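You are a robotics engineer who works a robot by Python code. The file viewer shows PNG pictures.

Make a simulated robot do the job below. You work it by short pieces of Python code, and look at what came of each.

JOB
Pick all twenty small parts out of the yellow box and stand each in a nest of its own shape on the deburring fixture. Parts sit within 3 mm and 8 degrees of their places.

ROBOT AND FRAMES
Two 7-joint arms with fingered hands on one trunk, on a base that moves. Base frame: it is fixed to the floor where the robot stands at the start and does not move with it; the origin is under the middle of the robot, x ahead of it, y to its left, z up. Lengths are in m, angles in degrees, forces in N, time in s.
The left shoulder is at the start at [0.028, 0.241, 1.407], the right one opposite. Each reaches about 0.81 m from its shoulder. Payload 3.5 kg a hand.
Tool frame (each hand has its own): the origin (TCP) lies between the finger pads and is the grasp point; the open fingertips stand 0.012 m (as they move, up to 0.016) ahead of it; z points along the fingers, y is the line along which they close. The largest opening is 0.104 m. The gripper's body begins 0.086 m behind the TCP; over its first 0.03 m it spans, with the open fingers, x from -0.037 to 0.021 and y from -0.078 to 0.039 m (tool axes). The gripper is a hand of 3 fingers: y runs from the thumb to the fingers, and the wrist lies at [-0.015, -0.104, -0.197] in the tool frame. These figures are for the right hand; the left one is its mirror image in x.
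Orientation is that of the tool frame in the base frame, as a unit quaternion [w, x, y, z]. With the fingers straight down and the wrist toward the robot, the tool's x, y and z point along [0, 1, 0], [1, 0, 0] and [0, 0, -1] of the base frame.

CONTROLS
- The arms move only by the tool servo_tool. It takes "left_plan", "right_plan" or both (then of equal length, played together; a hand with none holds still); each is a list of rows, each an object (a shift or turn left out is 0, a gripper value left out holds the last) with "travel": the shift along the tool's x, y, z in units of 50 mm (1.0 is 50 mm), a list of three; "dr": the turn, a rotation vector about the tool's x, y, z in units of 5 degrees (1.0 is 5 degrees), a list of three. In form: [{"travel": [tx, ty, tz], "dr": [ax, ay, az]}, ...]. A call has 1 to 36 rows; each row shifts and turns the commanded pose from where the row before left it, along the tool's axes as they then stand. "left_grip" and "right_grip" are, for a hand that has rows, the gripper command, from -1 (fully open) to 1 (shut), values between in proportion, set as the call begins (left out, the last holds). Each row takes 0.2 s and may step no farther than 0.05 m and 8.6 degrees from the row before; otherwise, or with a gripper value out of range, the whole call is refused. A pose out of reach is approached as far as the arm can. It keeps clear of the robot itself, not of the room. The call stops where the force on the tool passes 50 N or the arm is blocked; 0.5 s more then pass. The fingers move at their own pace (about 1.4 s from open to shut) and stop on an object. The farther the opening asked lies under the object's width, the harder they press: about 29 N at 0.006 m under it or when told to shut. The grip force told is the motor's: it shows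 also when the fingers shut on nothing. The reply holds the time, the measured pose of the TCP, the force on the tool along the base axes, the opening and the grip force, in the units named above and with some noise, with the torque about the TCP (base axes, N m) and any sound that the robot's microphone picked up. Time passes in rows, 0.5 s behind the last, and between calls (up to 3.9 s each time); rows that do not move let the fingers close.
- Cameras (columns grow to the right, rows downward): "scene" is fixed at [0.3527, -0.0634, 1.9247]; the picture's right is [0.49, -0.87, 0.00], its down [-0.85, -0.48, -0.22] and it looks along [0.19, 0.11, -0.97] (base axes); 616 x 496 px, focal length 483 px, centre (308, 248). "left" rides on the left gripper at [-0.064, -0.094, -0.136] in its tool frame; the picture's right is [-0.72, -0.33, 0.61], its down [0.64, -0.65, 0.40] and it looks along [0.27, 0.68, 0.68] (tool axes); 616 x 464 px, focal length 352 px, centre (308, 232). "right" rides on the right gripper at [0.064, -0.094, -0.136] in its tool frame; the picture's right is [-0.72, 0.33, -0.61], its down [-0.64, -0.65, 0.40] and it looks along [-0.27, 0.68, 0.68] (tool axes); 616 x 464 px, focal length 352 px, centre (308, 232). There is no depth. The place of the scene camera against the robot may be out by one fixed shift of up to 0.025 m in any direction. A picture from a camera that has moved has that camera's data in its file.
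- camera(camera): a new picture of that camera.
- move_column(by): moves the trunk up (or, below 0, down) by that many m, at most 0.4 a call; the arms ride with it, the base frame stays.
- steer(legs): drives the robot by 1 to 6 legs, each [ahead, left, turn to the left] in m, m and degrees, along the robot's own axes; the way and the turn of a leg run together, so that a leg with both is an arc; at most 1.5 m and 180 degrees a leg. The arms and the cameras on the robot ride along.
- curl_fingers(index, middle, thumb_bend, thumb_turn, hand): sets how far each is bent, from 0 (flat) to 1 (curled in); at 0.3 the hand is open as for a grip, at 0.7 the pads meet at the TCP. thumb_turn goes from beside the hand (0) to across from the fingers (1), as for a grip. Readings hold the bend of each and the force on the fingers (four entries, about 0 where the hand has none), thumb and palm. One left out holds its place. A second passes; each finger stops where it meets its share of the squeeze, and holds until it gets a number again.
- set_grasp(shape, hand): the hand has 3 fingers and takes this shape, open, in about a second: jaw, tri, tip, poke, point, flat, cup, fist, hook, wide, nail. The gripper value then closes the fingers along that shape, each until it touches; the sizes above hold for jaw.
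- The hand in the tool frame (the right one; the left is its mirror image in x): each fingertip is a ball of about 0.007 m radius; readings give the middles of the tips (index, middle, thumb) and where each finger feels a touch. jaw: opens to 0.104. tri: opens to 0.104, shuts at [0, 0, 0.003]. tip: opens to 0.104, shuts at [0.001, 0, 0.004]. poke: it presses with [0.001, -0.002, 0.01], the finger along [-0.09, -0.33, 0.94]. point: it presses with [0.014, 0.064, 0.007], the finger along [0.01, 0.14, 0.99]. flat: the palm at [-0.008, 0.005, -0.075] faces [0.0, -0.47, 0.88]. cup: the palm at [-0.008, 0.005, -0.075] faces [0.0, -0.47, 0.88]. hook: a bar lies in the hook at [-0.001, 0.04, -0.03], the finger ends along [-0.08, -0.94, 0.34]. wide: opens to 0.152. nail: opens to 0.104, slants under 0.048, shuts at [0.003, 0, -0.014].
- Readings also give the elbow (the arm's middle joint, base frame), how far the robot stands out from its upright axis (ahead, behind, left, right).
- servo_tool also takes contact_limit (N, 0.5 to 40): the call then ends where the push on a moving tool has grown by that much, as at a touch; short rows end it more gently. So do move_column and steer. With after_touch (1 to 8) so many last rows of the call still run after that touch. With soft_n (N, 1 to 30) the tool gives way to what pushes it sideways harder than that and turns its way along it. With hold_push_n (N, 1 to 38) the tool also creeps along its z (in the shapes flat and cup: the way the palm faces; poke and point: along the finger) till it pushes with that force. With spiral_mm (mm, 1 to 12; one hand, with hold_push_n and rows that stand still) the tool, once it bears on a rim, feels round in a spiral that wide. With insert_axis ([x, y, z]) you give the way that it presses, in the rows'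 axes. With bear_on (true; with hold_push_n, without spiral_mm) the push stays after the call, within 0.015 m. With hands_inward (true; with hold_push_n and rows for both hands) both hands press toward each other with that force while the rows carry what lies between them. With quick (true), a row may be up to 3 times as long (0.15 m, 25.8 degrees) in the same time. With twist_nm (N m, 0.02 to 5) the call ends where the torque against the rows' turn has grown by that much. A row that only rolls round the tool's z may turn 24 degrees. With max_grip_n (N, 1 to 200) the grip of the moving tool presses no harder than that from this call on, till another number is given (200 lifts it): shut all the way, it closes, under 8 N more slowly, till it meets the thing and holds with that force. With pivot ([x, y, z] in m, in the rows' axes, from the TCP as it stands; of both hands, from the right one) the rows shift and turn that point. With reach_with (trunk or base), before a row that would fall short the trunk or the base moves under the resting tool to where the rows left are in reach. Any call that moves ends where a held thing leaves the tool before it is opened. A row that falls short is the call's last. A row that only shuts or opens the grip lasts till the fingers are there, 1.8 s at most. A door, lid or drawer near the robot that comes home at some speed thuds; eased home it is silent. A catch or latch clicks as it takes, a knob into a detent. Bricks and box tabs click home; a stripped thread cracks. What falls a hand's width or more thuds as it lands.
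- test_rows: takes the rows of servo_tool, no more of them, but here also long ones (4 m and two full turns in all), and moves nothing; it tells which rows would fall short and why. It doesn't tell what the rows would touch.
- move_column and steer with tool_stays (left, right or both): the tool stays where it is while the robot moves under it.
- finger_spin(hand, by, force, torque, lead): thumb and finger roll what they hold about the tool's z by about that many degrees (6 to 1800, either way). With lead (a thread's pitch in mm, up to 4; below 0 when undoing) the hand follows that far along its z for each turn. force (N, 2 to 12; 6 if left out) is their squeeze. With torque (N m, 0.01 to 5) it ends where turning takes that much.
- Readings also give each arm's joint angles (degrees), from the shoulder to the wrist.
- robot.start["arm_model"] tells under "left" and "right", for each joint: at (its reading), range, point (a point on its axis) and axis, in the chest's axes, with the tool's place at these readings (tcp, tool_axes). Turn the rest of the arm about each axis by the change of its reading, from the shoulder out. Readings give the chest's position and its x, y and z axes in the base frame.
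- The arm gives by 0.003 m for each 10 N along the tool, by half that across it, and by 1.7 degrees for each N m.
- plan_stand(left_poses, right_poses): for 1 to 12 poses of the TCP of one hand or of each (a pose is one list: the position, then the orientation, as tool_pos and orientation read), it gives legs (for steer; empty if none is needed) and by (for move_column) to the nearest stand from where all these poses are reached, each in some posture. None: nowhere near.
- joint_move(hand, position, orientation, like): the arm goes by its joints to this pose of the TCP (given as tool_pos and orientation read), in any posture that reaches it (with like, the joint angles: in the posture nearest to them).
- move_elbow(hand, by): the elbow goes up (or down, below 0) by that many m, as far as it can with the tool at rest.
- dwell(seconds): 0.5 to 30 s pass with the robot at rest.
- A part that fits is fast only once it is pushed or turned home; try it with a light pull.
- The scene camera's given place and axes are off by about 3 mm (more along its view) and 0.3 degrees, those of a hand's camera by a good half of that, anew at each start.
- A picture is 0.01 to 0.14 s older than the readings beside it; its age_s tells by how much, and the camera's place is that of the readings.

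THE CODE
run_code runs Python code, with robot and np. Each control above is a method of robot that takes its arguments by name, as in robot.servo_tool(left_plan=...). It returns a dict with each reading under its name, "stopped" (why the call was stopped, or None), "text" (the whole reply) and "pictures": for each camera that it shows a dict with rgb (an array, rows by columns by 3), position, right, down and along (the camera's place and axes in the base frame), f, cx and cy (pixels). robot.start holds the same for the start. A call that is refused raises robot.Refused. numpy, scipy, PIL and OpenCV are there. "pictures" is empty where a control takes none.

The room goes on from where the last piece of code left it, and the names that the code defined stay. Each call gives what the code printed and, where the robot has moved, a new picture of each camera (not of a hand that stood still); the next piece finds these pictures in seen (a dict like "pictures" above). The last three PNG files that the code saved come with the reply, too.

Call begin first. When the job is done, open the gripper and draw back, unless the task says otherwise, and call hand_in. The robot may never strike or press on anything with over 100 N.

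Request:
begin()

```text
The code runs in /workdir/runs/start0.
t: 0.0
left_tool_pos: [0.3976, 0.0975, 1.148]
left_orientation: [0.0, 0.707, 0.707, 0.001]
left_wrist_force: [0.5, 0.2, 0.7]
left_ft_torque: [0.02, -0.01, -0.04]
left_width: 0.1033
left_finger_force: 0.0
left_shape: jaw
left_bend: [0.3, 0.3, 0.3, 0.97]
left_finger forces: [0.0, 0.1, 0.0, 0.0, 0.0, 0.1]
left_fingertips: [[-0.0061, 0.0584, 0.003], [0.0111, 0.0596, 0.0039], [0.0002, -0.0595, 0.0023]]
left_joint angles: [23.3, 3.7, -31.9, 129.1, -5.2, -114.4, 29.6]
left_elbow: [0.1642, 0.2469, 1.138]
right_tool_pos: [0.4753, -0.3376, 1.1836]
right_orientation: [-0.001, 0.707, 0.707, 0.0]
right_wrist_force: [0.3, -0.3, -0.4]
right_ft_torque: [0.02, 0.0, -0.03]
right_width: 0.1036
right_finger_force: 0.0
right_shape: jaw
right_bend: [0.3, 0.3, 0.3, 0.97]
right_finger forces: [0.0, 0.1, 0.0, 0.1, 0.0, 0.0]
right_fingertips: [[0.006, 0.0574, 0.0031], [-0.0111, 0.0591, 0.0036], [0.0001, -0.0587, 0.0012]]
right_joint angles: [31.4, 50.6, -15.6, 114.8, 45.0, -88.5, 28.5]
right_elbow: [0.1537, -0.4681, 1.2503]
trunk travel left (down, up): [-0.501, 0.253]
robot x, y, heading: [0.0002, 0.0014, -0.0]
stands out: [0.551, 0.24, 0.315, 0.546]
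chest position: [0.0082, 0.0004, 1.4071]
chest axes: [[0.9997, 0.0, -0.0224], [0.0, 1.0, 0.0], [0.0224, 0.0, 0.9997]]
at 0 s; pictures: scene, right, left
```

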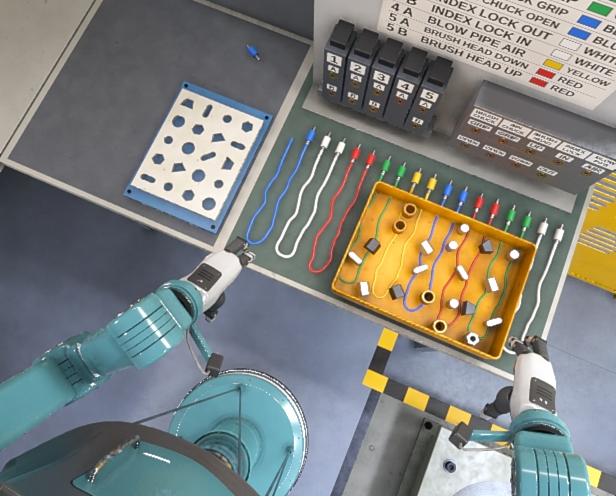

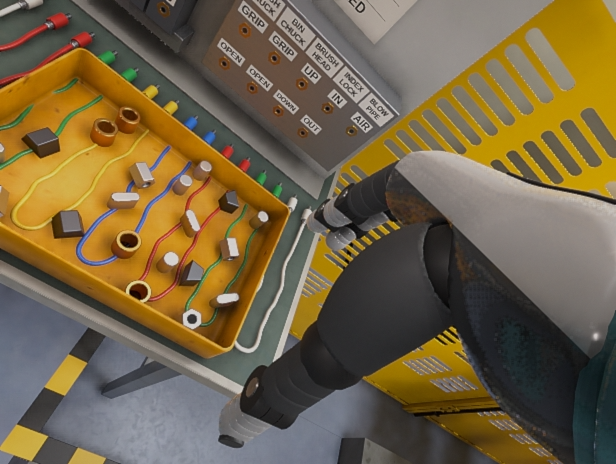

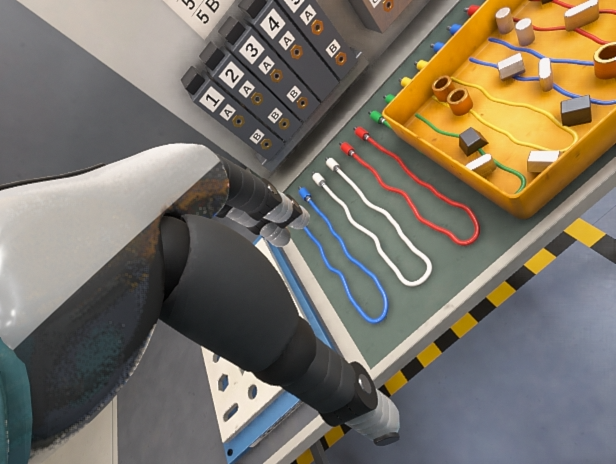

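```python
import numpy as np, cv2
from PIL import Image
S=robot.start
print(S.keys())
for k,p in S['pictures'].items():
    print(k,{a:(np.round(b,4).tolist() if a!='rgb' else b.shape) for a,b in p.items() if not isinstance(b,str)})
print(S['arm_model'])
def crop(p,x0,y0,x1,y1,s,name):
    im=p['rgb'] if isinstance(p,dict) else p
    c=cv2.resize(np.ascontiguousarray(im[y0:y1,x0:x1]),None,fx=s,fy=s,interpolation=cv2.INTER_CUBIC)
    Image.fromarray(c).save(name)
crop(S['pictures']['scene'],110,70,290,245,5,'a.png')
crop(S['pictures']['scene'],320,165,550,370,5,'b.png')
crop(S['pictures']['right'],0,30,320,370,3,'c.png')
```

```text
dict_keys(['stopped', 'text', 't', 'left_tool_pos', 'left_orientation', 'left_wrist_force', 'left_ft_torque', 'left_width', 'left_finger_force', 'left_shape', 'left_bend', 'left_finger forces', 'left_fingertips', 'left_joint angles', 'left_elbow', 'right_tool_pos', 'right_orientation', 'right_wrist_force', 'right_ft_torque', 'right_width', 'right_finger_force', 'right_shape', 'right_bend', 'right_finger forces', 'right_fingertips', 'right_joint angles', 'right_elbow', 'trunk travel left (down, up)', 'robot x, y, heading', 'stands out', 'chest position', 'chest axes', 'pictures', 'arm_model'])
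scene {'position': [0.3527, -0.0634, 1.9247], 'right': [0.4878, -0.873, 0.0], 'down': [-0.8511, -0.4755, -0.2226], 'along': [0.1943, 0.1086, -0.9749], 'f': 482.9, 'cx': 308.0, 'cy': 248.0, 'age_s': 0.071, 'rgb': (496, 616, 3)}
right {'position': [0.3799, -0.2745, 1.3186], 'right': [0.3265, -0.7187, 0.614], 'down': [-0.6521, -0.6414, -0.4041], 'along': [0.6842, -0.2684, -0.6781], 'f': 351.8, 'cx': 308.0, 'cy': 232.0, 'age_s': 0.046, 'rgb': (464, 616, 3)}
left {'position': [0.3038, 0.0318, 1.2823], 'right': [-0.3265, -0.7194, -0.613], 'down': [-0.6526, 0.6408, -0.4045], 'along': [0.6838, 0.268, -0.6787], 'f': 351.8, 'cx': 308.0, 'cy': 232.0, 'age_s': 0.046, 'rgb': (464, 616, 3)}
{'left': {'at': [23.33, 3.71, -31.88, 129.13, -5.25, -114.39, 29.59], 'range': [[-66.0, 170.0], [-23.0, 147.0], [-147.0, 147.0], [2.0, 144.0], [-164.0, 164.0], [-115.0, 115.0], [-172.0, 172.0]], 'point': [[0.02, 0.1735, 0.0], [0.02, 0.2405, 0.0], [0.0558, 0.2464, -0.0829], [0.162, 0.2449, -0.2676], [0.2178, 0.1967, -0.2099], [0.2871, 0.1116, -0.0557], [0.3211, 0.1116, -0.0988]], 'axis': [[0.0, -1.0, 0.0], [0.9183, 0.0, 0.396], [-0.3952, -0.0647, 0.9163], [-0.4632, -0.8474, -0.2596], [-0.366, 0.4497, -0.8148], [-0.3874, -0.8697, -0.306], [-0.6195, -0.0002, 0.785]], 'slides': [False, False, False, False, False, False, False], 'tcp': [0.3959, 0.0965, -0.2505], 'tool_axes': [[-0.0002, 1.0, 0.0001], [0.9998, 0.0002, 0.0223], [0.0223, 0.0001, -0.9998]]}, 'right': {'at': [31.43, 50.57, -15.56, 114.77, 44.98, -88.46, 28.54], 'range': [[-66.0, 170.0], [-23.0, 147.0], [-147.0, 147.0], [2.0, 144.0], [-164.0, 164.0], [-115.0, 115.0], [-172.0, 172.0]], 'point': [[0.02, -0.1735, 0.0], [0.02, -0.2405, 0.0], [0.05, -0.3104, -0.049], [0.1466, -0.4686, -0.1541], [0.2293, -0.4441, -0.1178], [0.3629, -0.3535, -0.0188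], [0.397, -0.3535, -0.062]], 'axis': [[0.0, -1.0, 0.0], [-0.8533, 0.0, -0.5214], [0.3312, -0.7724, -0.542], [-0.1591, -0.6118, 0.7748], [0.7057, 0.4783, 0.5226], [0.3755, -0.8781, 0.2966], [0.6195, -0.0002, -0.785]], 'slides': [False, False, False, False, False, False, False], 'tcp': [0.4717, -0.3385, -0.2137], 'tool_axes': [[-0.0006, 1.0, -0.0007], [0.9997, 0.0006, 0.0224], [0.0224, -0.0007, -0.9997]]}}
at 0 s; pictures: a.png, b.png, c.png
```

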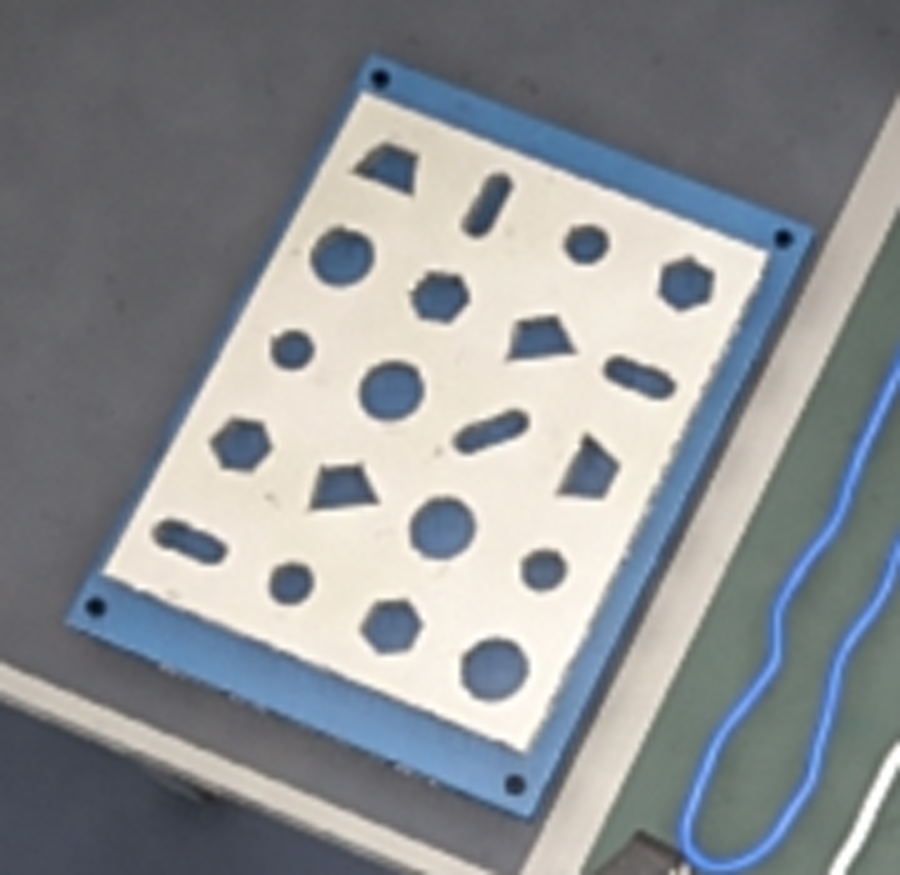

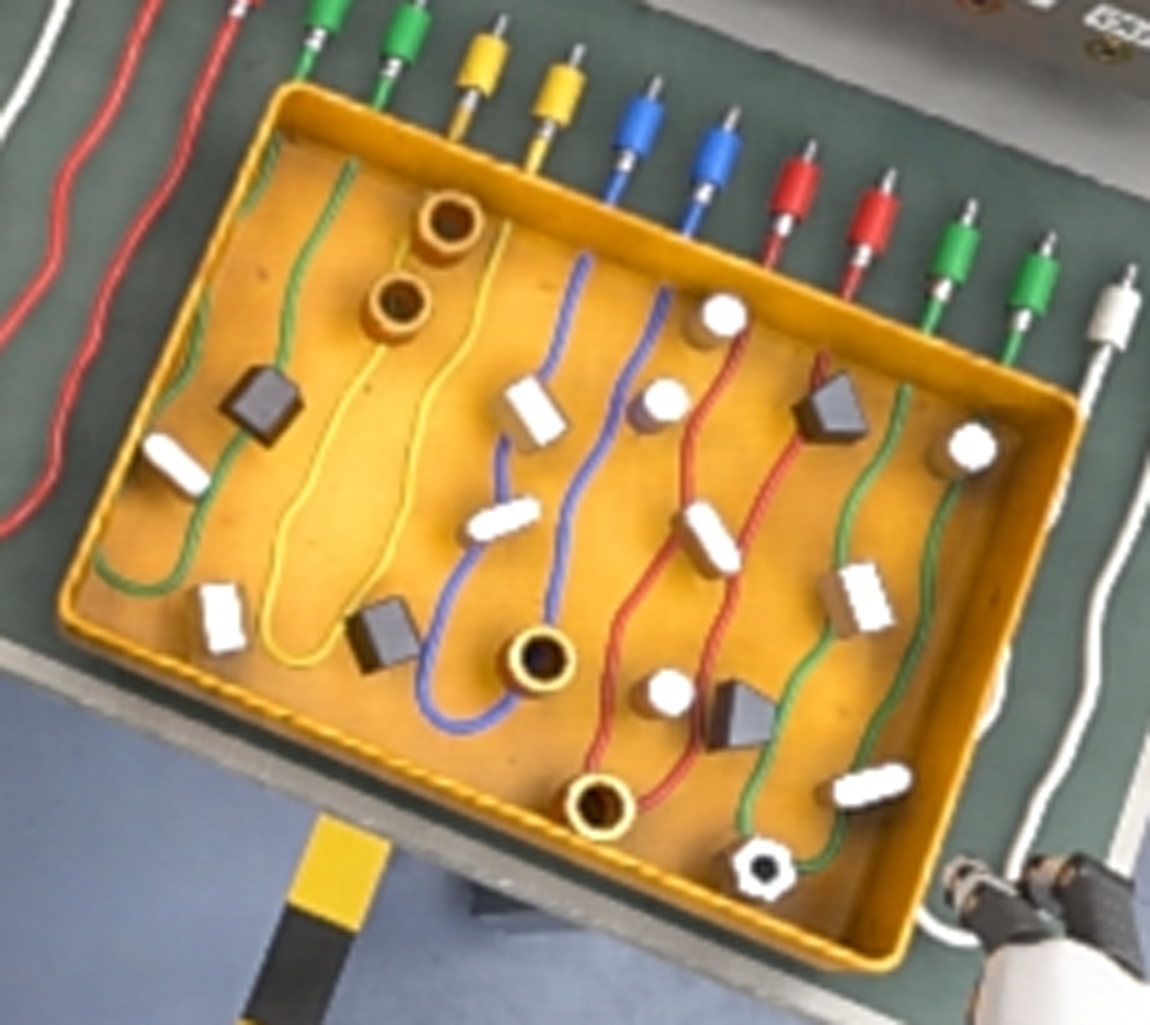

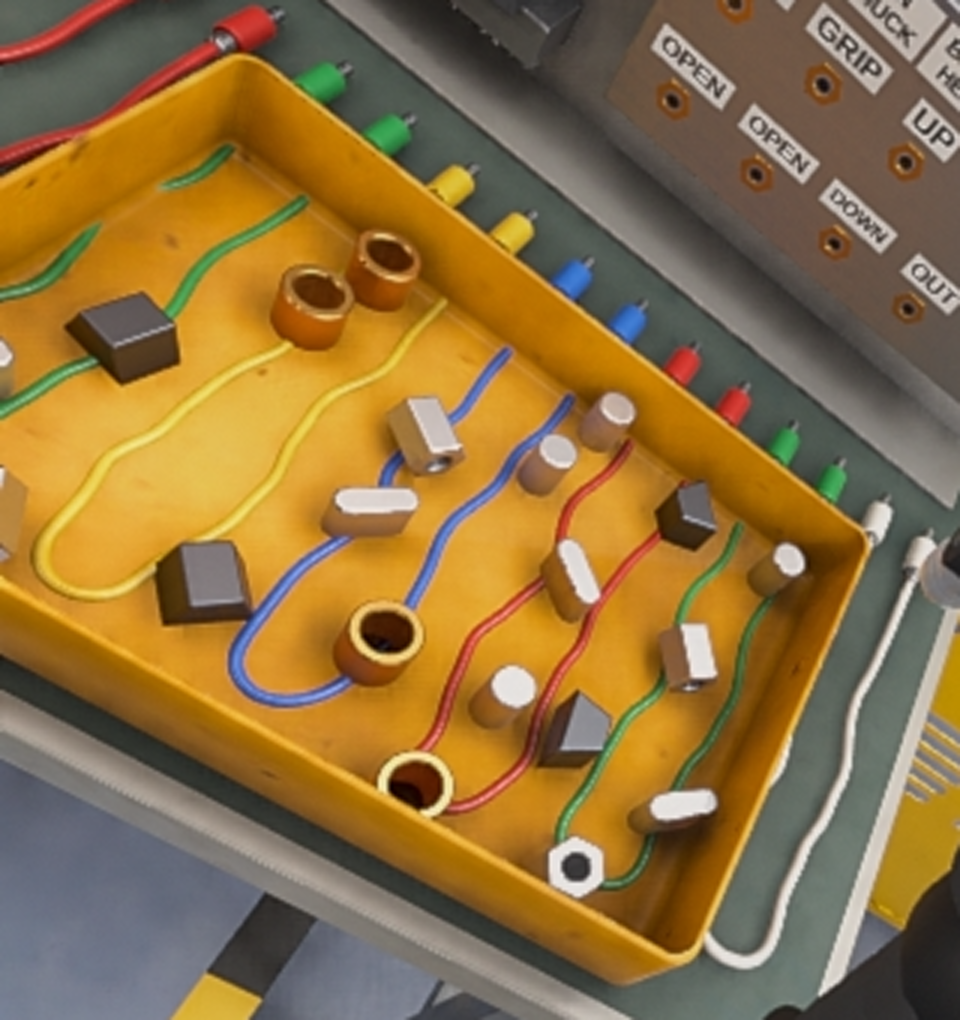

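```python
from scipy.spatial.transform import Rotation as Rot
from scipy.optimize import least_squares
np.set_printoptions(precision=4,suppress=True,linewidth=160)
def ray(p,u,v):
    d=np.array(p['along'])+np.array(p['right'])*(u-p['cx'])/p['f']+np.array(p['down'])*(v-p['cy'])/p['f']
    return np.array(p['position']),d/np.linalg.norm(d)
def tri(obs):
    A=np.zeros((3,3));b=np.zeros(3)
    for p,u,v in obs:
        o,d=ray(p,u,v);M=np.eye(3)-np.outer(d,d);A+=M;b+=M@o
    X=np.linalg.solve(A,b)
    res=[np.linalg.norm((np.eye(3)-np.outer(d,d))@(X-o)) for o,d in [ray(*q) for q in obs]]
    return X,np.array(res)
def onz(p,u,v,z):
    o,d=ray(p,u,v);return o+d*(z-o[2])/d[2]
def proj(p,X):
    X=np.asarray(X,float)-np.array(p['position'])
    z=X@np.array(p['along'])
    return np.stack([p['cx']+p['f']*(X@np.array(p['right']))/z,p['cy']+p['f']*(X@np.array(p['down']))/z],-1)
P0=S['pictures']
print(tri([(P0['scene'],472.6,338.6),(P0['right'],192.3,318.7)]))
print(tri([(P0['scene'],320+450/5,165+222/5),(P0['right'],385/3,30+255/3),(P0['left'],442,84)]))
print(tri([(P0['right'],385/3,30+255/3),(P0['left'],442,84)]))
print(tri([(P0['right'],315/3,30+290/3),(P0['left'],458,96)]))
print('box corner',tri([(P0['scene'],320+288/5,165+88/5),(P0['right'],245/3,30+57/3),(P0['left'],385,113)]))
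print('green loop',tri([(P0['scene'],257,243),(P0['left'],374,321)]))
print('fix screw',tri([(P0['scene'],110+515/5,70+783/5),(P0['left'],230,453)]))
for nm,(u,v) in dict(a=(185,82),b=(273,116),c=(216,234),d=(123,194)).items(): print(nm,onz(P0['scene'],u,v,0.9))
for nm,(u,v) in dict(a=(377,182),b=(536,245),c=(497,358),d=(332,288)).items(): print(nm,onz(P0['scene'],u,v,0.95))
```

```text
(array([ 0.5593, -0.3521,  0.8903]), array([0.0058, 0.0058]))
(array([ 0.7513, -0.1122,  0.8836]), array([0.0078, 0.0042, 0.0039]))
(array([ 0.7523, -0.1163,  0.8836]), array([0.0002, 0.0002]))
(array([ 0.7086, -0.1135,  0.8846]), array([0.0003, 0.0003]))
box corner (array([ 0.7625, -0.0214,  0.9102]), array([0.0088, 0.0041, 0.0053]))
green loop (array([0.5162, 0.1641, 0.8682]), array([0.0042, 0.0042]))
fix screw (array([0.4281, 0.213 , 1.0928]), array([0.045, 0.045]))
a [0.7663 0.5005 0.9   ]
b [0.7917 0.275  0.9   ]
c [0.4861 0.2421 0.9   ]
d [0.4634 0.4718 0.9   ]
a [ 0.7452 -0.013   0.95  ]
b [ 0.7831 -0.3644  0.95  ]
c [ 0.5345 -0.3878  0.95  ]
d [ 0.498  -0.0381  0.95  ]
at 0 s; pictures: none, as the robot has not moved
```

```python
def q2R(q): return Rot.from_quat([q[1],q[2],q[3],q[0]]).as_matrix()
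def R2q(R):
    q=Rot.from_matrix(R).as_quat(); return [float(q[3]),float(q[0]),float(q[1]),float(q[2])]
def Rz(a): return Rot.from_euler('z',a,degrees=True).as_matrix()
def Rx(a): return Rot.from_euler('x',a,degrees=True).as_matrix()
def Ry(a): return Rot.from_euler('y',a,degrees=True).as_matrix()
RD=np.array([[0,1,0],[1,0,0],[0,0,-1.]]).T
AM=S['arm_model']
def rodr(ax,t):
    K=np.array([[0,-ax[2],ax[1]],[ax[2],0,-ax[0]],[-ax[1],ax[0],0]]);return np.eye(3)+np.sin(t)*K+(1-np.cos(t))*K@K
class Arm:
    def __init__(s,h):
        m=AM[h];s.at=np.array(m['at']);s.rng=np.array(m['range']);s.pt=np.array(m['point']);s.ax=np.array(m['axis']);s.ax/=np.linalg.norm(s.ax,axis=1)[:,None]
        s.tcp=np.array(m['tcp']);s.R=Rot.from_matrix(np.array(m['tool_axes']).T).as_matrix()
    def fk(s,q):
        R=np.eye(3);t=np.zeros(3);P=[];A=[]
        for i in range(7):
            P.append(R@s.pt[i]+t);A.append(R@s.ax[i])
            Ri=rodr(s.ax[i],np.radians(q[i]-s.at[i]));ti=s.pt[i]-Ri@s.pt[i]
            t=R@ti+t;R=R@Ri
        return R@s.tcp+t,R@s.R,np.array(P),np.array(A)
    def ik(s,p,R,q0,it=60,margin=2):
        q=np.array(q0,float);mid=s.rng.mean(1);half=(s.rng[:,1]-s.rng[:,0])/2
        for k in range(it):
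            pp,RR,P,A=s.fk(q)
            e=np.r_[p-pp,0.3*Rot.from_matrix(R@RR.T).as_rotvec()]
            if np.linalg.norm(e)<2e-4 and k>8: break
            J=np.vstack([np.cross(A,pp-P).T,0.3*A.T])
            u=(q-mid)/half
            w=1/(1+20*u**8)
            Jw=J*w
            Ji=(w[:,None]*J.T)@np.linalg.inv(Jw@J.T+1e-5*np.eye(6))
            g=-0.2*u**5 if k<it-15 else 0*u
            dq=Ji@e+(np.eye(7)-Ji@J)@g
            m=np.abs(dq).max()
            if m>0.35:dq*=0.35/m
            q=np.clip(q+np.degrees(dq),s.rng[:,0]+margin,s.rng[:,1]-margin)
        pp,RR,P,A=s.fk(q)
        return q,np.linalg.norm(np.r_[p-pp,0.3*Rot.from_matrix(R@RR.T).as_rotvec()])
ARM={h:Arm(h) for h in ('left','right')}
Rc=np.array(S['chest axes']).T; pc=np.array(S['chest position'])
for h in ARM:
    p,R,P,A=ARM[h].fk(S[h+'_joint angles']);print(Rc@p+pc,S[h+'_tool_pos'])
    p,R,P,A=ARM[h].fk([0]*7);print(p,R,P,A)
qd=R2q(RD)
box=[[0.54,-0.36,0.88],[0.76,-0.35,0.88],[0.52,-0.05,0.88],[0.75,-0.1,0.88]]
fx=[[0.51,0.29,0.9],[0.77,0.31,0.9],[0.5,0.47,0.9],[0.75,0.49,0.9]]
print(robot.plan_stand(right_poses=[p+qd for p in box+fx])['text'])
print(robot.plan_stand(left_poses=[p+qd for p in box+fx])['text'])
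print(robot.plan_stand(right_poses=[p+qd for p in box])['text'])
print(robot.plan_stand(left_poses=[p+qd for p in fx])['text'])
```

```text
[0.3981 0.0966 1.1474] [0.3976, 0.0975, 1.148]
[-0.0153  0.2253 -0.8003] [[ 0.0001  0.7986 -0.6019]
 [ 1.     -0.0001 -0.    ]
 [-0.0001 -0.6019 -0.7986]] [[ 0.02    0.1735  0.    ]
 [ 0.02    0.2405  0.    ]
 [ 0.02    0.2405 -0.0905]
 [ 0.0488  0.2405 -0.3016]
 [ 0.02    0.2405 -0.3907]
 [ 0.02    0.2405 -0.58  ]
 [ 0.02    0.2405 -0.6349]] [[ 0.     -1.      0.    ]
 [ 1.      0.     -0.    ]
 [-0.      0.      1.    ]
 [ 0.     -1.      0.    ]
 [ 0.0001  0.      1.    ]
 [-0.     -1.      0.0001]
 [ 0.0001  0.0001  1.    ]]
[ 0.4746 -0.3381  1.1825] [0.4753, -0.3376, 1.1836]
[-0.0153 -0.2254 -0.8004] [[ 0.      0.7986 -0.6018]
 [ 1.     -0.      0.    ]
 [-0.     -0.6018 -0.7986]] [[ 0.02   -0.1735  0.    ]
 [ 0.02   -0.2405  0.    ]
 [ 0.02   -0.2405 -0.0905]
 [ 0.0487 -0.2405 -0.3016]
 [ 0.02   -0.2405 -0.3907]
 [ 0.02   -0.2405 -0.58  ]
 [ 0.02   -0.2405 -0.6351]] [[ 0.     -1.      0.    ]
 [-1.      0.      0.0001]
 [-0.      0.     -1.    ]
 [-0.     -1.      0.    ]
 [-0.0001 -0.0001 -1.    ]
 [-0.0001 -1.      0.0001]
 [-0.0001 -0.     -1.    ]]
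legs: [[0.15, 0.0, 0.0], [0.0, 0.0, 90.0]]
by: -0.1
legs: [[0.15, 0.0, 0.0], [0.0, 0.0, -60.0]]
by: -0.1
legs: [[0.075, 0.0, 0.0]]
by: -0.4
legs: [[0.15, 0.15, 0.0], [0.0, 0.0, -15.0]]
by: -0.1
at 0 s; pictures: scene
```

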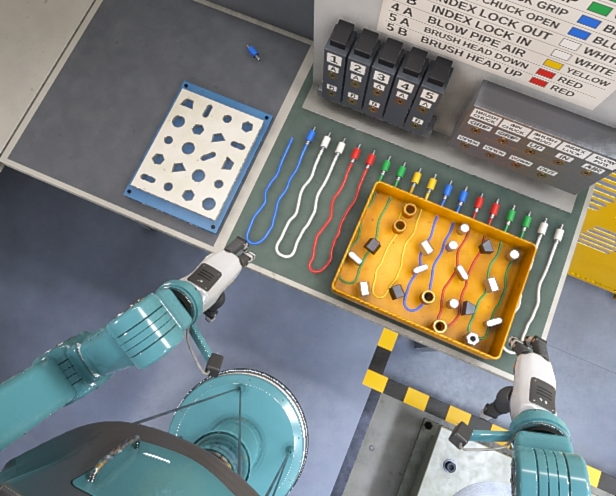

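```python
sc=P0['scene']
for nm,(u,v,z) in dict(stripe_corner=(365,382,0),stripe_top=(383,328,0),stripe_low=(333,470,0),plate_corner=(385,393,0.02),foot=(420,345,0),edge1=(0,163,0.86),edge2=(220,255,0.86),edge3=(515,382,0.86),basefront=(270,375,0.25),baseL=(172,420,.25),baseR=(309,440,.25)).items(): print(nm,onz(sc,u,v,z))
print('machine corner',tri([(sc,440,425),(P0['right'],343,438)]))
r=robot.set_grasp(shape='tip',hand='right');print(r['text'])
crop(sc,150,300,616,496,2.5,'a.png')
```

```text
stripe_corner [ 0.3819 -0.2981  0.    ]
stripe_top [ 0.5982 -0.2646  0.    ]
stripe_low [ 0.0459 -0.3407  0.    ]
plate_corner [ 0.3829 -0.3804  0.02  ]
foot [ 0.6103 -0.4209  0.    ]
edge1 [0.3902 0.789  0.86  ]
edge2 [0.454  0.2205 0.86  ]
edge3 [ 0.5245 -0.4717  0.86  ]
basefront [0.2426 0.0213 0.25  ]
baseL [-0.0385  0.2307  0.25  ]
baseR [ 0.1274 -0.193   0.25  ]
machine corner (array([ 0.3585, -0.2224,  1.3784]), array([0.0028, 0.0028]))
t: 0.9
left_tool_pos: [0.3976, 0.0976, 1.148]
left_orientation: [0.0, 0.707, 0.707, 0.001]
left_wrist_force: [-0.6, 0.0, 0.2]
left_ft_torque: [-0.01, 0.01, 0.04]
left_width: 0.1033
left_finger_force: 0.1
left_shape: jaw
left_bend: [0.3, 0.3, 0.3, 0.97]
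left_finger forces: [0.0, 0.0, 0.0, 0.0, 0.1, 0.0]
left_fingertips: [[-0.0061, 0.0584, 0.003], [0.0111, 0.0596, 0.0039], [0.0002, -0.0595, 0.0023]]
left_joint angles: [23.3, 3.7, -31.9, 129.1, -5.3, -114.4, 29.6]
left_elbow: [0.1642, 0.2469, 1.138]
right_tool_pos: [0.4753, -0.3376, 1.1836]
right_orientation: [-0.001, 0.707, 0.707, 0.0]
right_wrist_force: [0.4, -0.4, 0.1]
right_ft_torque: [-0.01, -0.01, 0.03]
right_width: 0.103
right_finger_force: 0.1
right_shape: tip
right_bend: [0.31, 0.9, 0.3, 0.97]
right_finger forces: [0.0, 0.0, 0.0, 0.1, 0.0, 0.1]
right_fingertips: [[0.0013, 0.058, 0.0023], [-0.0087, -0.0022, -0.0418], [0.0001, -0.0587, 0.0012]]
right_joint angles: [31.4, 50.6, -15.6, 114.8, 45.0, -88.5, 28.5]
right_elbow: [0.1537, -0.4681, 1.2503]
trunk travel left (down, up): [-0.501, 0.253]
robot x, y, heading: [0.0002, 0.0014, -0.0]
stands out: [0.542, 0.24, 0.315, 0.546]
chest position: [0.0081, 0.0004, 1.4071]
chest axes: [[0.9997, 0.0, -0.0224], [0.0, 1.0, 0.0], [0.0224, 0.0, 0.9997]]
at 1 s; pictures: scene, a.png
```

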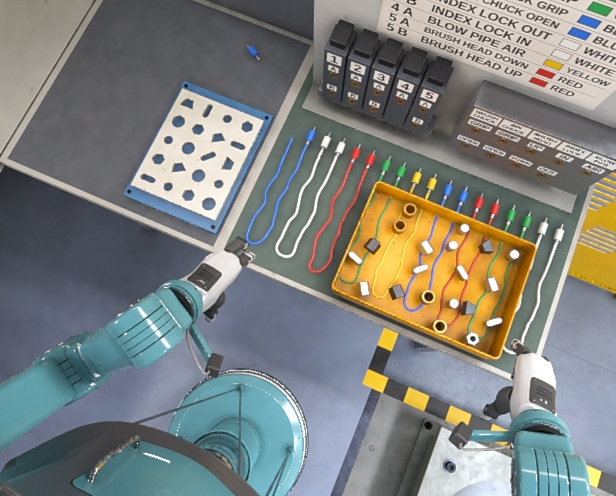

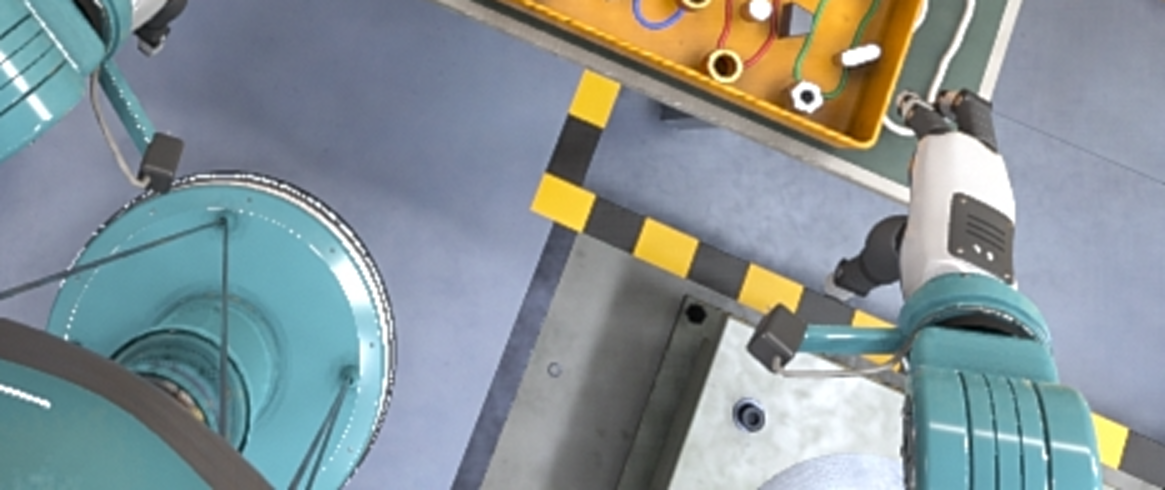

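```python
import pickle,os
ST={'r':r}
def upd(r):
    ST['r']=r
    if r.get('stopped'): print('STOPPED:',r['stopped'])
    return r
def pose(h='right',r=None):
    r=r or ST['r']; return np.array(r[h+'_tool_pos']),q2R(r[h+'_orientation'])
def mkrows(p0,R0,wps,step=0.03,astep=6.0):
    rows=[];p,R=p0.copy(),R0.copy()
    for (p1,R1) in wps:
        p1=np.array(p1,float);rv=Rot.from_matrix(R.T@R1).as_rotvec();d=p1-p
        n=max(1,int(np.ceil(max(np.linalg.norm(d)/step,np.degrees(np.linalg.norm(rv))/astep)-1e-6)))
        for i in range(n):
            rows.append({'travel':(R.T@d/n/0.05).tolist(),'dr':(np.degrees(rv)/n/5).tolist()})
            R=R@Rot.from_rotvec(rv/n).as_matrix()
        p=p1
    return rows
ZR={'travel':[0,0,0],'dr':[0,0,0]}
def servo(h,rows,grip=None,**kw):
    a={h+'_plan':rows}
    if grip is not None:a[h+'_grip']=float(grip)
    return upd(robot.servo_tool(**a,**kw))
def move(p,R=None,h='right',step=0.03,astep=6.0,grip=None,fix=0,**kw):
    p0,R0=pose(h)
    if R is None:R=R0
    p=np.array(p,float)
    rows=mkrows(p0,R0,[(p,R)],step,astep)
    for i in range(0,len(rows),36):
        r=servo(h,rows[i:i+36],grip,**kw)
        if r['stopped']:return r
    for k in range(fix):
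        p0,R0=pose(h)
        e=np.linalg.norm(p0-p);a=np.degrees(Rot.from_matrix(R0.T@R).magnitude())
        if e<0.0003 and a<0.25:break
        if e>0.01 or a>4: break
        r=servo(h,mkrows(p0,R0,[(p,R)],step,astep),None,**kw)
    p0,R0=pose(h)
    e=np.linalg.norm(p0-p);a=np.degrees(Rot.from_matrix(R0.T@R).magnitude())
    if e>0.002 or a>1: print('move err %.1f mm %.1f deg'%(e*1e3,a),r[h+'_joint angles'])
    return r
def yawof(R): return np.degrees(np.arctan2(R[1,1],R[0,1]))
def st(h='right'):
    r=ST['r'];p,R=pose(h)
    print(h,'t',r['t'],'p',p,'yaw %.1f'%yawof(R),'z',R[:,2],'F',r[h+'_wrist_force'],'w',r[h+'_width'],'gf',r[h+'_finger_force'],'q',r[h+'_joint angles'],'base',r['robot x, y, heading'])
def cam(c='right'):
    r=robot.camera(camera=c);upd(r);p=dict(r['pictures'][c])
    if c!='scene': p['tp'],p['tR']=pose(c,r)
    p['r']={k:v for k,v in r.items() if k not in('pictures','text')}
    return p
r=upd(robot.steer(legs=[[0.15,0,0]]));print(r['text'])
print(r['right_orientation'],r['right_tool_pos'],r['pictures'].keys())
```

```text
t: 2.6
left_tool_pos: [0.5493, 0.0956, 1.1477]
left_orientation: [-0.001, 0.707, 0.707, 0.0]
left_wrist_force: [0.1, 0.2, 0.9]
left_ft_torque: [-0.03, -0.01, 0.0]
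left_width: 0.1033
left_finger_force: 0.0
left_shape: jaw
left_bend: [0.3, 0.3, 0.3, 0.97]
left_finger forces: [0.0, 0.0, 0.0, 0.0, 0.0, 0.0]
left_fingertips: [[-0.0061, 0.0584, 0.003], [0.0111, 0.0596, 0.0039], [0.0002, -0.0595, 0.0023]]
left_joint angles: [23.3, 3.7, -31.9, 129.1, -5.3, -114.4, 29.6]
left_elbow: [0.3132, 0.2452, 1.1364]
right_tool_pos: [0.6257, -0.3382, 1.1833]
right_orientation: [-0.001, 0.707, 0.707, 0.0]
right_wrist_force: [0.0, -0.2, 0.1]
right_ft_torque: [0.02, 0.01, 0.05]
right_width: 0.1041
right_finger_force: 0.1
right_shape: tip
right_bend: [0.3, 0.93, 0.3, 0.97]
right_finger forces: [0.0, 0.1, 0.0, 0.0, 0.0, 0.0]
right_fingertips: [[0.0012, 0.0572, 0.0023], [-0.0094, -0.0038, -0.0477], [-0.0005, -0.0599, 0.0014]]
right_joint angles: [31.4, 50.6, -15.6, 114.8, 45.0, -88.5, 28.5]
right_elbow: [0.3016, -0.4686, 1.2496]
trunk travel left (down, up): [-0.501, 0.253]
robot x, y, heading: [0.1498, 0.0002, -0.1]
stands out: [0.543, 0.24, 0.315, 0.546]
chest position: [0.1596, 0.0005, 1.4081]
chest axes: [[0.9997, 0.0001, -0.0233], [-0.0001, 1.0, 0.0], [0.0233, 0.0, 0.9997]]
[-0.001, 0.707, 0.707, 0.0] [0.6257, -0.3382, 1.1833] dict_keys([])
at 3 s; pictures: scene, right, left
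```

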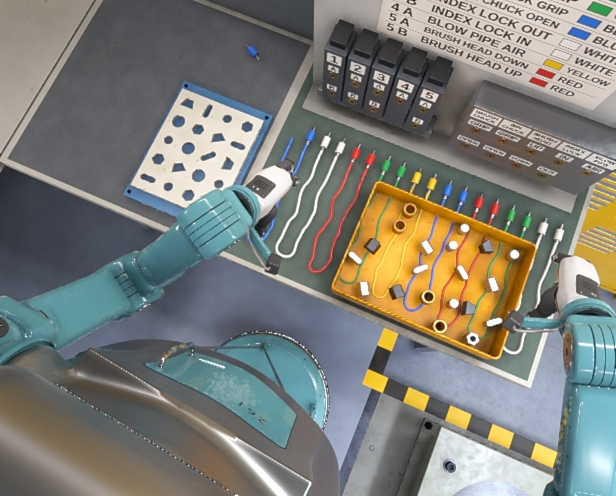

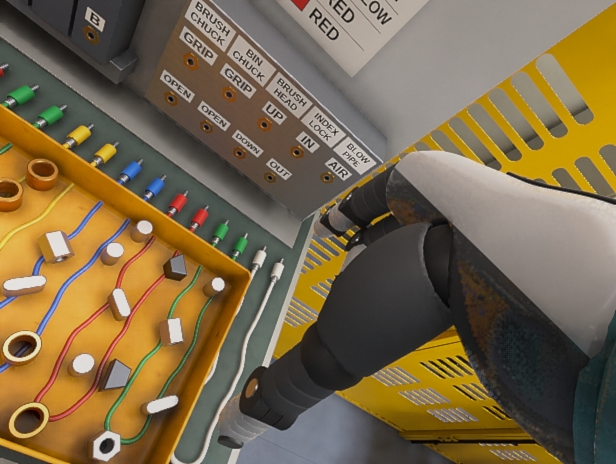

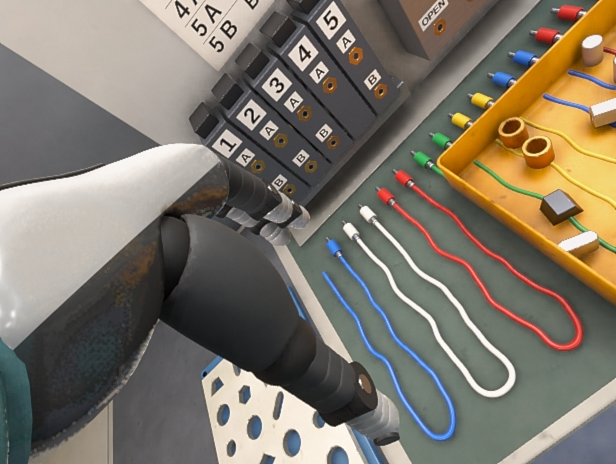

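```python
def camtool(p,h):
    tp,tR=p['tp'],p['tR']
    Rw=np.array([p['right'],p['down'],p['along']]).T
    return tR.T@(np.array(p['position'])-tp), tR.T@Rw
pr=cam('right');pl=cam('left')
CT={'right':camtool(pr,'right'),'left':camtool(pl,'left')}
print(CT, pr['position'],pr['right'])
def chest(r=None):
    r=r or ST['r'];return np.array(r['chest position']),Rot.from_matrix(np.array(r['chest axes']).T).as_matrix()
def ikw(h,p,R,q0=None,ch=None,**k):
    pc,Rc=ch or chest()
    if q0 is None:q0=ST['r'][h+'_joint angles']
    return ARM[h].ik(Rc.T@(np.array(p)-pc),Rc.T@R,q0,**k)
rng=np.random.default_rng(0);res=[]
for i in range(400):
    pR=np.array([0.6,-0.1,1.12])+rng.uniform(-1,1,3)*[0.05,0.05,0.03]
    RR=Rz(rng.uniform(-10,60))@RD@Ry(rng.uniform(-45,45))
    a=-RR[:,0]
    c=pR+RR@[0,0,-0.04]-0.28*a
    x=np.cross(a,[0,0,1]);x/=np.linalg.norm(x);Rw=np.array([x,np.cross(a,x),a]).T@Rz(rng.uniform(-180,180))
    RL=Rw@CT['left'][1].T;pL=c-RL@CT['left'][0]
    if pL[2]<1.03 or RL[2,2]>0.2: continue
    qL,eL=ikw('left',pL,RL);qR,eR=ikw('right',pR,RR)
    if eL<1e-3 and eR<1e-3:
        res.append((np.abs(qL-ST['r']['left_joint angles']).max()+0.3*np.abs(qR-ST['r']['right_joint angles']).max(),pR,RR,pL,RL,qL,qR))
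res.sort(key=lambda x:x[0])
for x in res[:4]:print(x[0],x[1],x[2][:,2],yawof(x[2]),x[3],x[4][:,2],yawof(x[4]),x[5],x[6])
```

```text
Traceback (most recent call last):
  File "code6", line 6, in <module>
    pr=cam('right');pl=cam('left')
  File "code5", line 49, in cam
    if c!='scene': p['tp'],p['tR']=pose(c,r)
                                   ~~~~^^^^^
  File "code5", line 9, in pose
    r=r or ST['r']; return np.array(r[h+'_tool_pos']),q2R(r[h+'_orientation'])
                                    ~^^^^^^^^^^^^^^^
KeyError: 'right_tool_pos'
at 3 s; pictures: none, as the robot has not moved
```

```python
print({k:v for k,v in ST['r'].items() if k!='pictures'})
print({k:v for k,v in ST['r']['pictures']['right'].items() if k!='rgb'})
r=upd(robot.dwell(seconds=0.5))
def cam(c='right'):
    r=robot.camera(camera=c);p=dict(r['pictures'][c])
    if c!='scene': p['tp'],p['tR']=pose(c)
    p['r']={k:v for k,v in ST['r'].items() if k not in('pictures','text')}
    return p
pr=cam('right');pl=cam('left')
CT={'right':camtool(pr,'right'),'left':camtool(pl,'left')}
print(CT, pr['position'],pr['right'])
def chest(r=None):
    r=r or ST['r'];return np.array(r['chest position']),Rot.from_matrix(np.array(r['chest axes']).T).as_matrix()
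def ikw(h,p,R,q0=None,ch=None,**k):
    pc,Rc=ch or chest()
    if q0 is None:q0=ST['r'][h+'_joint angles']
    return ARM[h].ik(Rc.T@(np.array(p)-pc),Rc.T@R,q0,**k)
rng=np.random.default_rng(0);res=[]
for i in range(400):
    pR=np.array([0.6,-0.1,1.12])+rng.uniform(-1,1,3)*[0.05,0.05,0.03]
    RR=Rz(rng.uniform(-10,60))@RD@Ry(rng.uniform(-45,45))
    a=-RR[:,0]
    c=pR+RR@[0,0,-0.04]-0.28*a
    x=np.cross(a,[0,0,1]);x/=np.linalg.norm(x);Rw=np.array([x,np.cross(a,x),a]).T@Rz(rng.uniform(-180,180))
    RL=Rw@CT['left'][1].T;pL=c-RL@CT['left'][0]
    if pL[2]<1.03 or RL[2,2]>0.2: continue
    qL,eL=ikw('left',pL,RL);qR,eR=ikw('right',pR,RR)
    if eL<1e-3 and eR<1e-3:
        res.append((np.abs(qL-ST['r']['left_joint angles']).max()+0.3*np.abs(qR-ST['r']['right_joint angles']).max(),pR,RR,pL,RL,qL,qR))
res.sort(key=lambda x:x[0])
for x in res[:4]:print(x[0],x[1],x[2][:,2],yawof(x[2]),x[3],x[4][:,2],yawof(x[4]),x[5],x[6])
```

```text
{'stopped': None, 'text': 'taken', 'taken': ''}
{'position': array([ 0.5312, -0.2738,  1.3177]), 'right': array([ 0.3285, -0.7185,  0.613 ]), 'down': array([-0.6523, -0.642 , -0.403 ]), 'along': array([ 0.6831, -0.2675, -0.6796]), 'f': 351.8, 'cx': 308.0, 'cy': 232.0, 'age_s': 0.044}
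{'right': (array([ 0.0646, -0.0948, -0.1341]), array([[-0.7176, -0.6427, -0.2686],
       [ 0.3271, -0.6514,  0.6846],
       [-0.6148,  0.4034,  0.6778]])), 'left': (array([-0.0639, -0.0945, -0.1331]), array([[-0.7211,  0.6389,  0.2677],
       [-0.3271, -0.6548,  0.6815],
       [ 0.6108,  0.4039,  0.6811]]))} [ 0.5308 -0.2738  1.3181] [ 0.328  -0.7185  0.6133]
49.23546134785115 [ 0.5649 -0.1413  1.1342] [-0.4423  0.3681 -0.8178] 50.22886344152473 [ 0.4989 -0.0892  1.2021] [-0.1408 -0.6426 -0.7533] -22.99820183291237 [ 22.0527   4.2176 -37.9037 126.7723  29.499  -79.0268  43.6729] [ 37.7711  37.8152 -31.714   94.1618  91.2075 -79.4581  -6.9723]
51.91604901566429 [ 0.6115 -0.1116  1.1498] [-0.2454  0.1495 -0.9578] 58.65847371433611 [ 0.5401 -0.04    1.1974] [ 0.362  -0.2558 -0.8965] -53.36019312857708 [ 29.5214  14.2261 -45.9337 130.7892  19.2977 -74.6924  10.762 ] [ 51.0716  32.5459 -42.3955  91.8774  80.7694 -78.9904 -12.195 ]
52.11298033679158 [ 0.5505 -0.0738  1.1276] [-0.521   0.3467 -0.78  ] 56.35905159168785 [ 0.4767 -0.0478  1.2054] [ 0.003  -0.8778 -0.4792] 3.2357241413850275 [  1.1239   3.2849 -32.1394 140.8814  15.8668 -75.9307  67.8119] [ 40.7985  29.6063 -38.0085  91.1874  90.4788 -79.3732  -5.9313]
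53.248104357216945 [ 0.5763 -0.136   1.1481] [-0.4316  0.3481 -0.8322] 51.11051438874999 [ 0.5044 -0.0895  1.2148] [-0.1094 -0.7626 -0.6377] -14.028146402470313 [ 17.697    3.2058 -35.8261 128.6843  26.4996 -75.0589  51.8283] [ 42.0476  37.1039 -34.049   92.6856  91.3566 -80.0199  -6.4947]
at 3 s; pictures: scene
```

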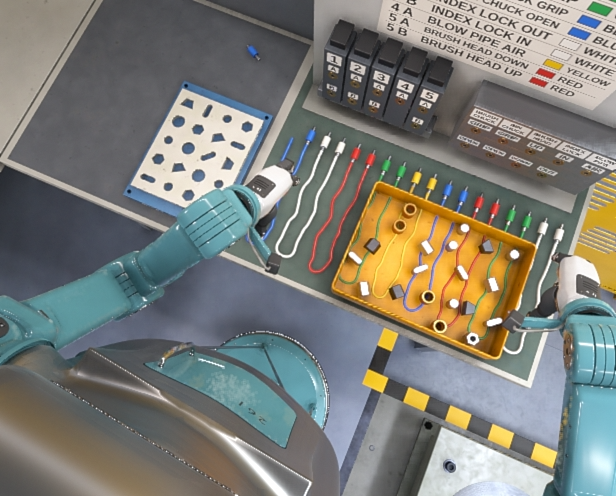

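```python
res=[]
dcam=np.array([0.3,-0.15,1]);dcam/=np.linalg.norm(dcam)
Rfix=Rot.align_vectors([[0,0,1]],[dcam])[0].as_matrix()
def handpts(p,R,h):
    s=1 if h=='right' else -1
    L=np.array([[0,0.06,0],[0,-0.06,0],[0,0,-0.1],[0.064*s,-0.094,-0.136],[0,-0.06,-0.14],[-0.015*s,-0.104,-0.197]])
    return p+L@R.T
for i in range(700):
    pR=np.array([0.6,-0.13,1.12])+rng.uniform(-1,1,3)*[0.05,0.05,0.03]
    RR=Rz(rng.uniform(0,60))@RD@Ry(rng.uniform(-45,45))
    a=-RR[:,0]
    c=pR+RR@[0,0,-0.04]-0.32*a
    x=np.cross(a,[0,0,1]);x/=np.linalg.norm(x);Rw=np.array([x,np.cross(a,x),a]).T@Rz(rng.uniform(-180,180))@Rfix
    RL=Rw@CT['left'][1].T;pL=c-RL@CT['left'][0]
    if pL[2]<1.05 or RL[2,2]>0.2: continue
    dm=np.linalg.norm(handpts(pR,RR,'right')[:,None]-handpts(pL,RL,'left')[None],axis=2).min()
    if dm<0.11: continue
    qL,eL=ikw('left',pL,RL);qR,eR=ikw('right',pR,RR)
    if eL<1e-3 and eR<1e-3:
        res.append((np.abs(qL-ST['r']['left_joint angles']).max()+0.3*np.abs(qR-ST['r']['right_joint angles']).max(),pR,RR,pL,RL,qL,qR,dm))
res.sort(key=lambda x:x[0])
for x in res[:4]:print(x[0],x[1],x[2][:,2],yawof(x[2]),x[3],x[4][:,2],yawof(x[4]),x[5],x[6],x[7])
x=res[0]
for h,p,R in(('left',x[3],x[4]),('right',x[1],x[2])):
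    print(robot.test_rows(**{h+'_plan':mkrows(*pose(h),[(p,R)])})['text'])
```

```text
43.5799542515782 [ 0.5666 -0.0875  1.0978] [-0.3682  0.362  -0.8564] 45.48561753061415 [0.495  0.0469 1.167 ] [ 0.0033 -0.5447 -0.8387] -13.731806267529393 [  6.3739  15.2145 -20.728  141.5809  29.3396 -83.6671  35.7604] [ 32.5429  29.8504 -32.025   98.3178  75.1345 -74.8713   0.0256] 0.12384055301959812
45.715604650879904 [ 0.5726 -0.1395  1.0947] [-0.3707  0.367  -0.8532] 45.28311376055974 [ 0.5462 -0.0366  1.2525] [ 0.6967  0.0557 -0.7154] -80.63249292261152 [ 57.449   15.4237 -63.3419 131.9962  23.4949 -88.0595  -5.1402] [ 31.4615  35.1561 -28.5271  95.2101  81.5847 -75.8125  -6.8205] 0.12404480701787486
46.91518994350648 [ 0.6075 -0.171   1.1332] [-0.2857  0.1864 -0.94  ] 56.889318008728715 [ 0.5244 -0.0345  1.2056] [ 0.3966 -0.2994 -0.8679] -26.19587129662614 [ 22.5414  10.0704 -51.3082 137.2134  -5.7309 -81.7743  33.6075] [ 46.2804  38.4484 -37.2002  89.098   86.3363 -80.1874 -19.1315] 0.13815464418304485
47.06890031613822 [ 0.6342 -0.0809  1.1133] [-0.3609  0.3266 -0.8735] 47.853557315307505 [0.5434 0.045  1.17  ] [ 0.0119 -0.6721 -0.7405] -3.83129516216118 [  8.9671  10.0183 -16.0136 132.8297  30.6985 -80.66    41.597 ] [ 46.0277  23.4339 -36.0715  79.2116  77.6019 -76.72    -8.7348] 0.12178399984866264
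every row is in reach
left fingertips at the last pose, as now bent (base frame): [[0.548, 0.028, 1.177], [0.554, 0.041, 1.167], [0.438, 0.06, 1.156]]
every row is in reach
right fingertips at the last pose, as now bent (base frame): [[0.606, -0.045, 1.095], [0.587, -0.112, 1.132], [0.524, -0.13, 1.095]]
at 3 s; pictures: scene
```

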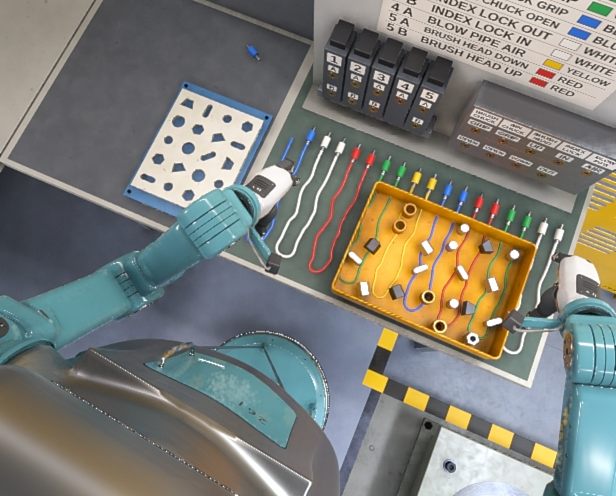

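```python
x=res[2]
move(x[3],x[4],'left');move(x[1],x[2],'right',fix=1)
st('left');st('right')
def gripval(w): return float(np.clip(1-2*w/0.104,-1,1))
def setw(w,h='right',n=1,**kw):
    return servo(h,[ZR]*n,gripval(w),**kw)
def rect(p,O,ex,ey,xr,yr,s):
    # orthographic rectification on a plane; s px per mm; ex -> right, ey -> down
    xs=np.arange(xr[0],xr[1],0.001/s);ys=np.arange(yr[0],yr[1],0.001/s)
    X=O+xs[None,:,None]*ex+ys[:,None,None]*ey
    uv=proj(p,X).astype(np.float32)
    return cv2.remap(np.ascontiguousarray(p['rgb']),uv[...,0],uv[...,1],cv2.INTER_CUBIC)
def grid(im,xr,yr,s,d=0.01,col=(255,255,0)):
    im=im.copy();o=im.copy()
    for x in np.arange(np.ceil(xr[0]/d)*d,xr[1],d):
        u=int(round((x-xr[0])*1000*s));cv2.line(o,(u,0),(u,im.shape[0]),col,1);cv2.putText(im,'%d'%round(x*1000),(u+1,10),0,0.33,(255,0,0),1);cv2.putText(o,'%d'%round(x*1000),(u+1,10),0,0.33,(255,0,0),1)
    for y in np.arange(np.ceil(yr[0]/d)*d,yr[1],d):
        v=int(round((y-yr[0])*1000*s));cv2.line(o,(0,v),(im.shape[1],v),col,1);cv2.putText(im,'%d'%round(y*1000),(1,v-1),0,0.33,(255,0,0),1);cv2.putText(o,'%d'%round(y*1000),(1,v-1),0,0.33,(255,0,0),1)
    return cv2.addWeighted(im,0.7,o,0.3,0)
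def save(im,n): Image.fromarray(np.ascontiguousarray(im)).save(n)
ims=[];ims2=[]
for sh in('tip','jaw','tri'):
    upd(robot.set_grasp(shape=sh,hand='right'))
    r=setw(0.03,n=8)
    print(sh,r['right_width'],r['right_bend'],r['right_fingertips'])
    p,R=pose();pl=cam('left');pr=cam('right')
    xr=(-0.08,0.07);yr=(-0.14,0.02)
    ims.append(grid(rect(pl,p,R[:,1],R[:,2],xr,yr,3.5),xr,yr,3.5));ims2.append(pr['rgb'])
save(np.hstack(ims),'a.png');save(np.hstack(ims2),'b.png')
```

```text
move err 2.7 mm 0.1 deg [26.4, 12.9, -53.8, 137.6, -4.3, -82.8, 38.2]
left t 8.1 p [ 0.5239 -0.032   1.2063] yaw -26.2 z [ 0.3938 -0.2993 -0.8691] F [-0.3, -1.2, -1.0] w 0.1035 gf 0.1 q [26.4, 12.9, -53.7, 137.6, -4.2, -82.8, 38.3] base [0.1502, 0.0002, -0.1]
right t 8.1 p [ 0.6084 -0.1711  1.1332] yaw 56.9 z [-0.2882  0.1844 -0.9396] F [-0.7, 0.3, -0.2] w 0.1041 gf 0.1 q [42.0, 32.1, -26.7, 88.8, 79.0, -88.0, -20.1] base [0.1502, 0.0002, -0.1]
tip 0.0294 [0.59, 0.93, 0.58, 1.0] [[0.0001, 0.0204, 0.0043], [-0.0092, -0.0038, -0.0475], [0.0, -0.0235, 0.0036]]
jaw 0.0294 [0.59, 0.58, 0.59, 1.0] [[0.0063, 0.0226, 0.0039], [-0.0114, 0.0219, 0.0039], [-0.0001, -0.0225, 0.0032]]
tri 0.0293 [0.58, 0.58, 0.59, 1.0] [[0.0086, 0.0224, 0.0039], [-0.0092, 0.0217, 0.0039], [0.0, -0.023, 0.0037]]
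at 20 s; pictures: scene, right, left, a.png, b.png
```

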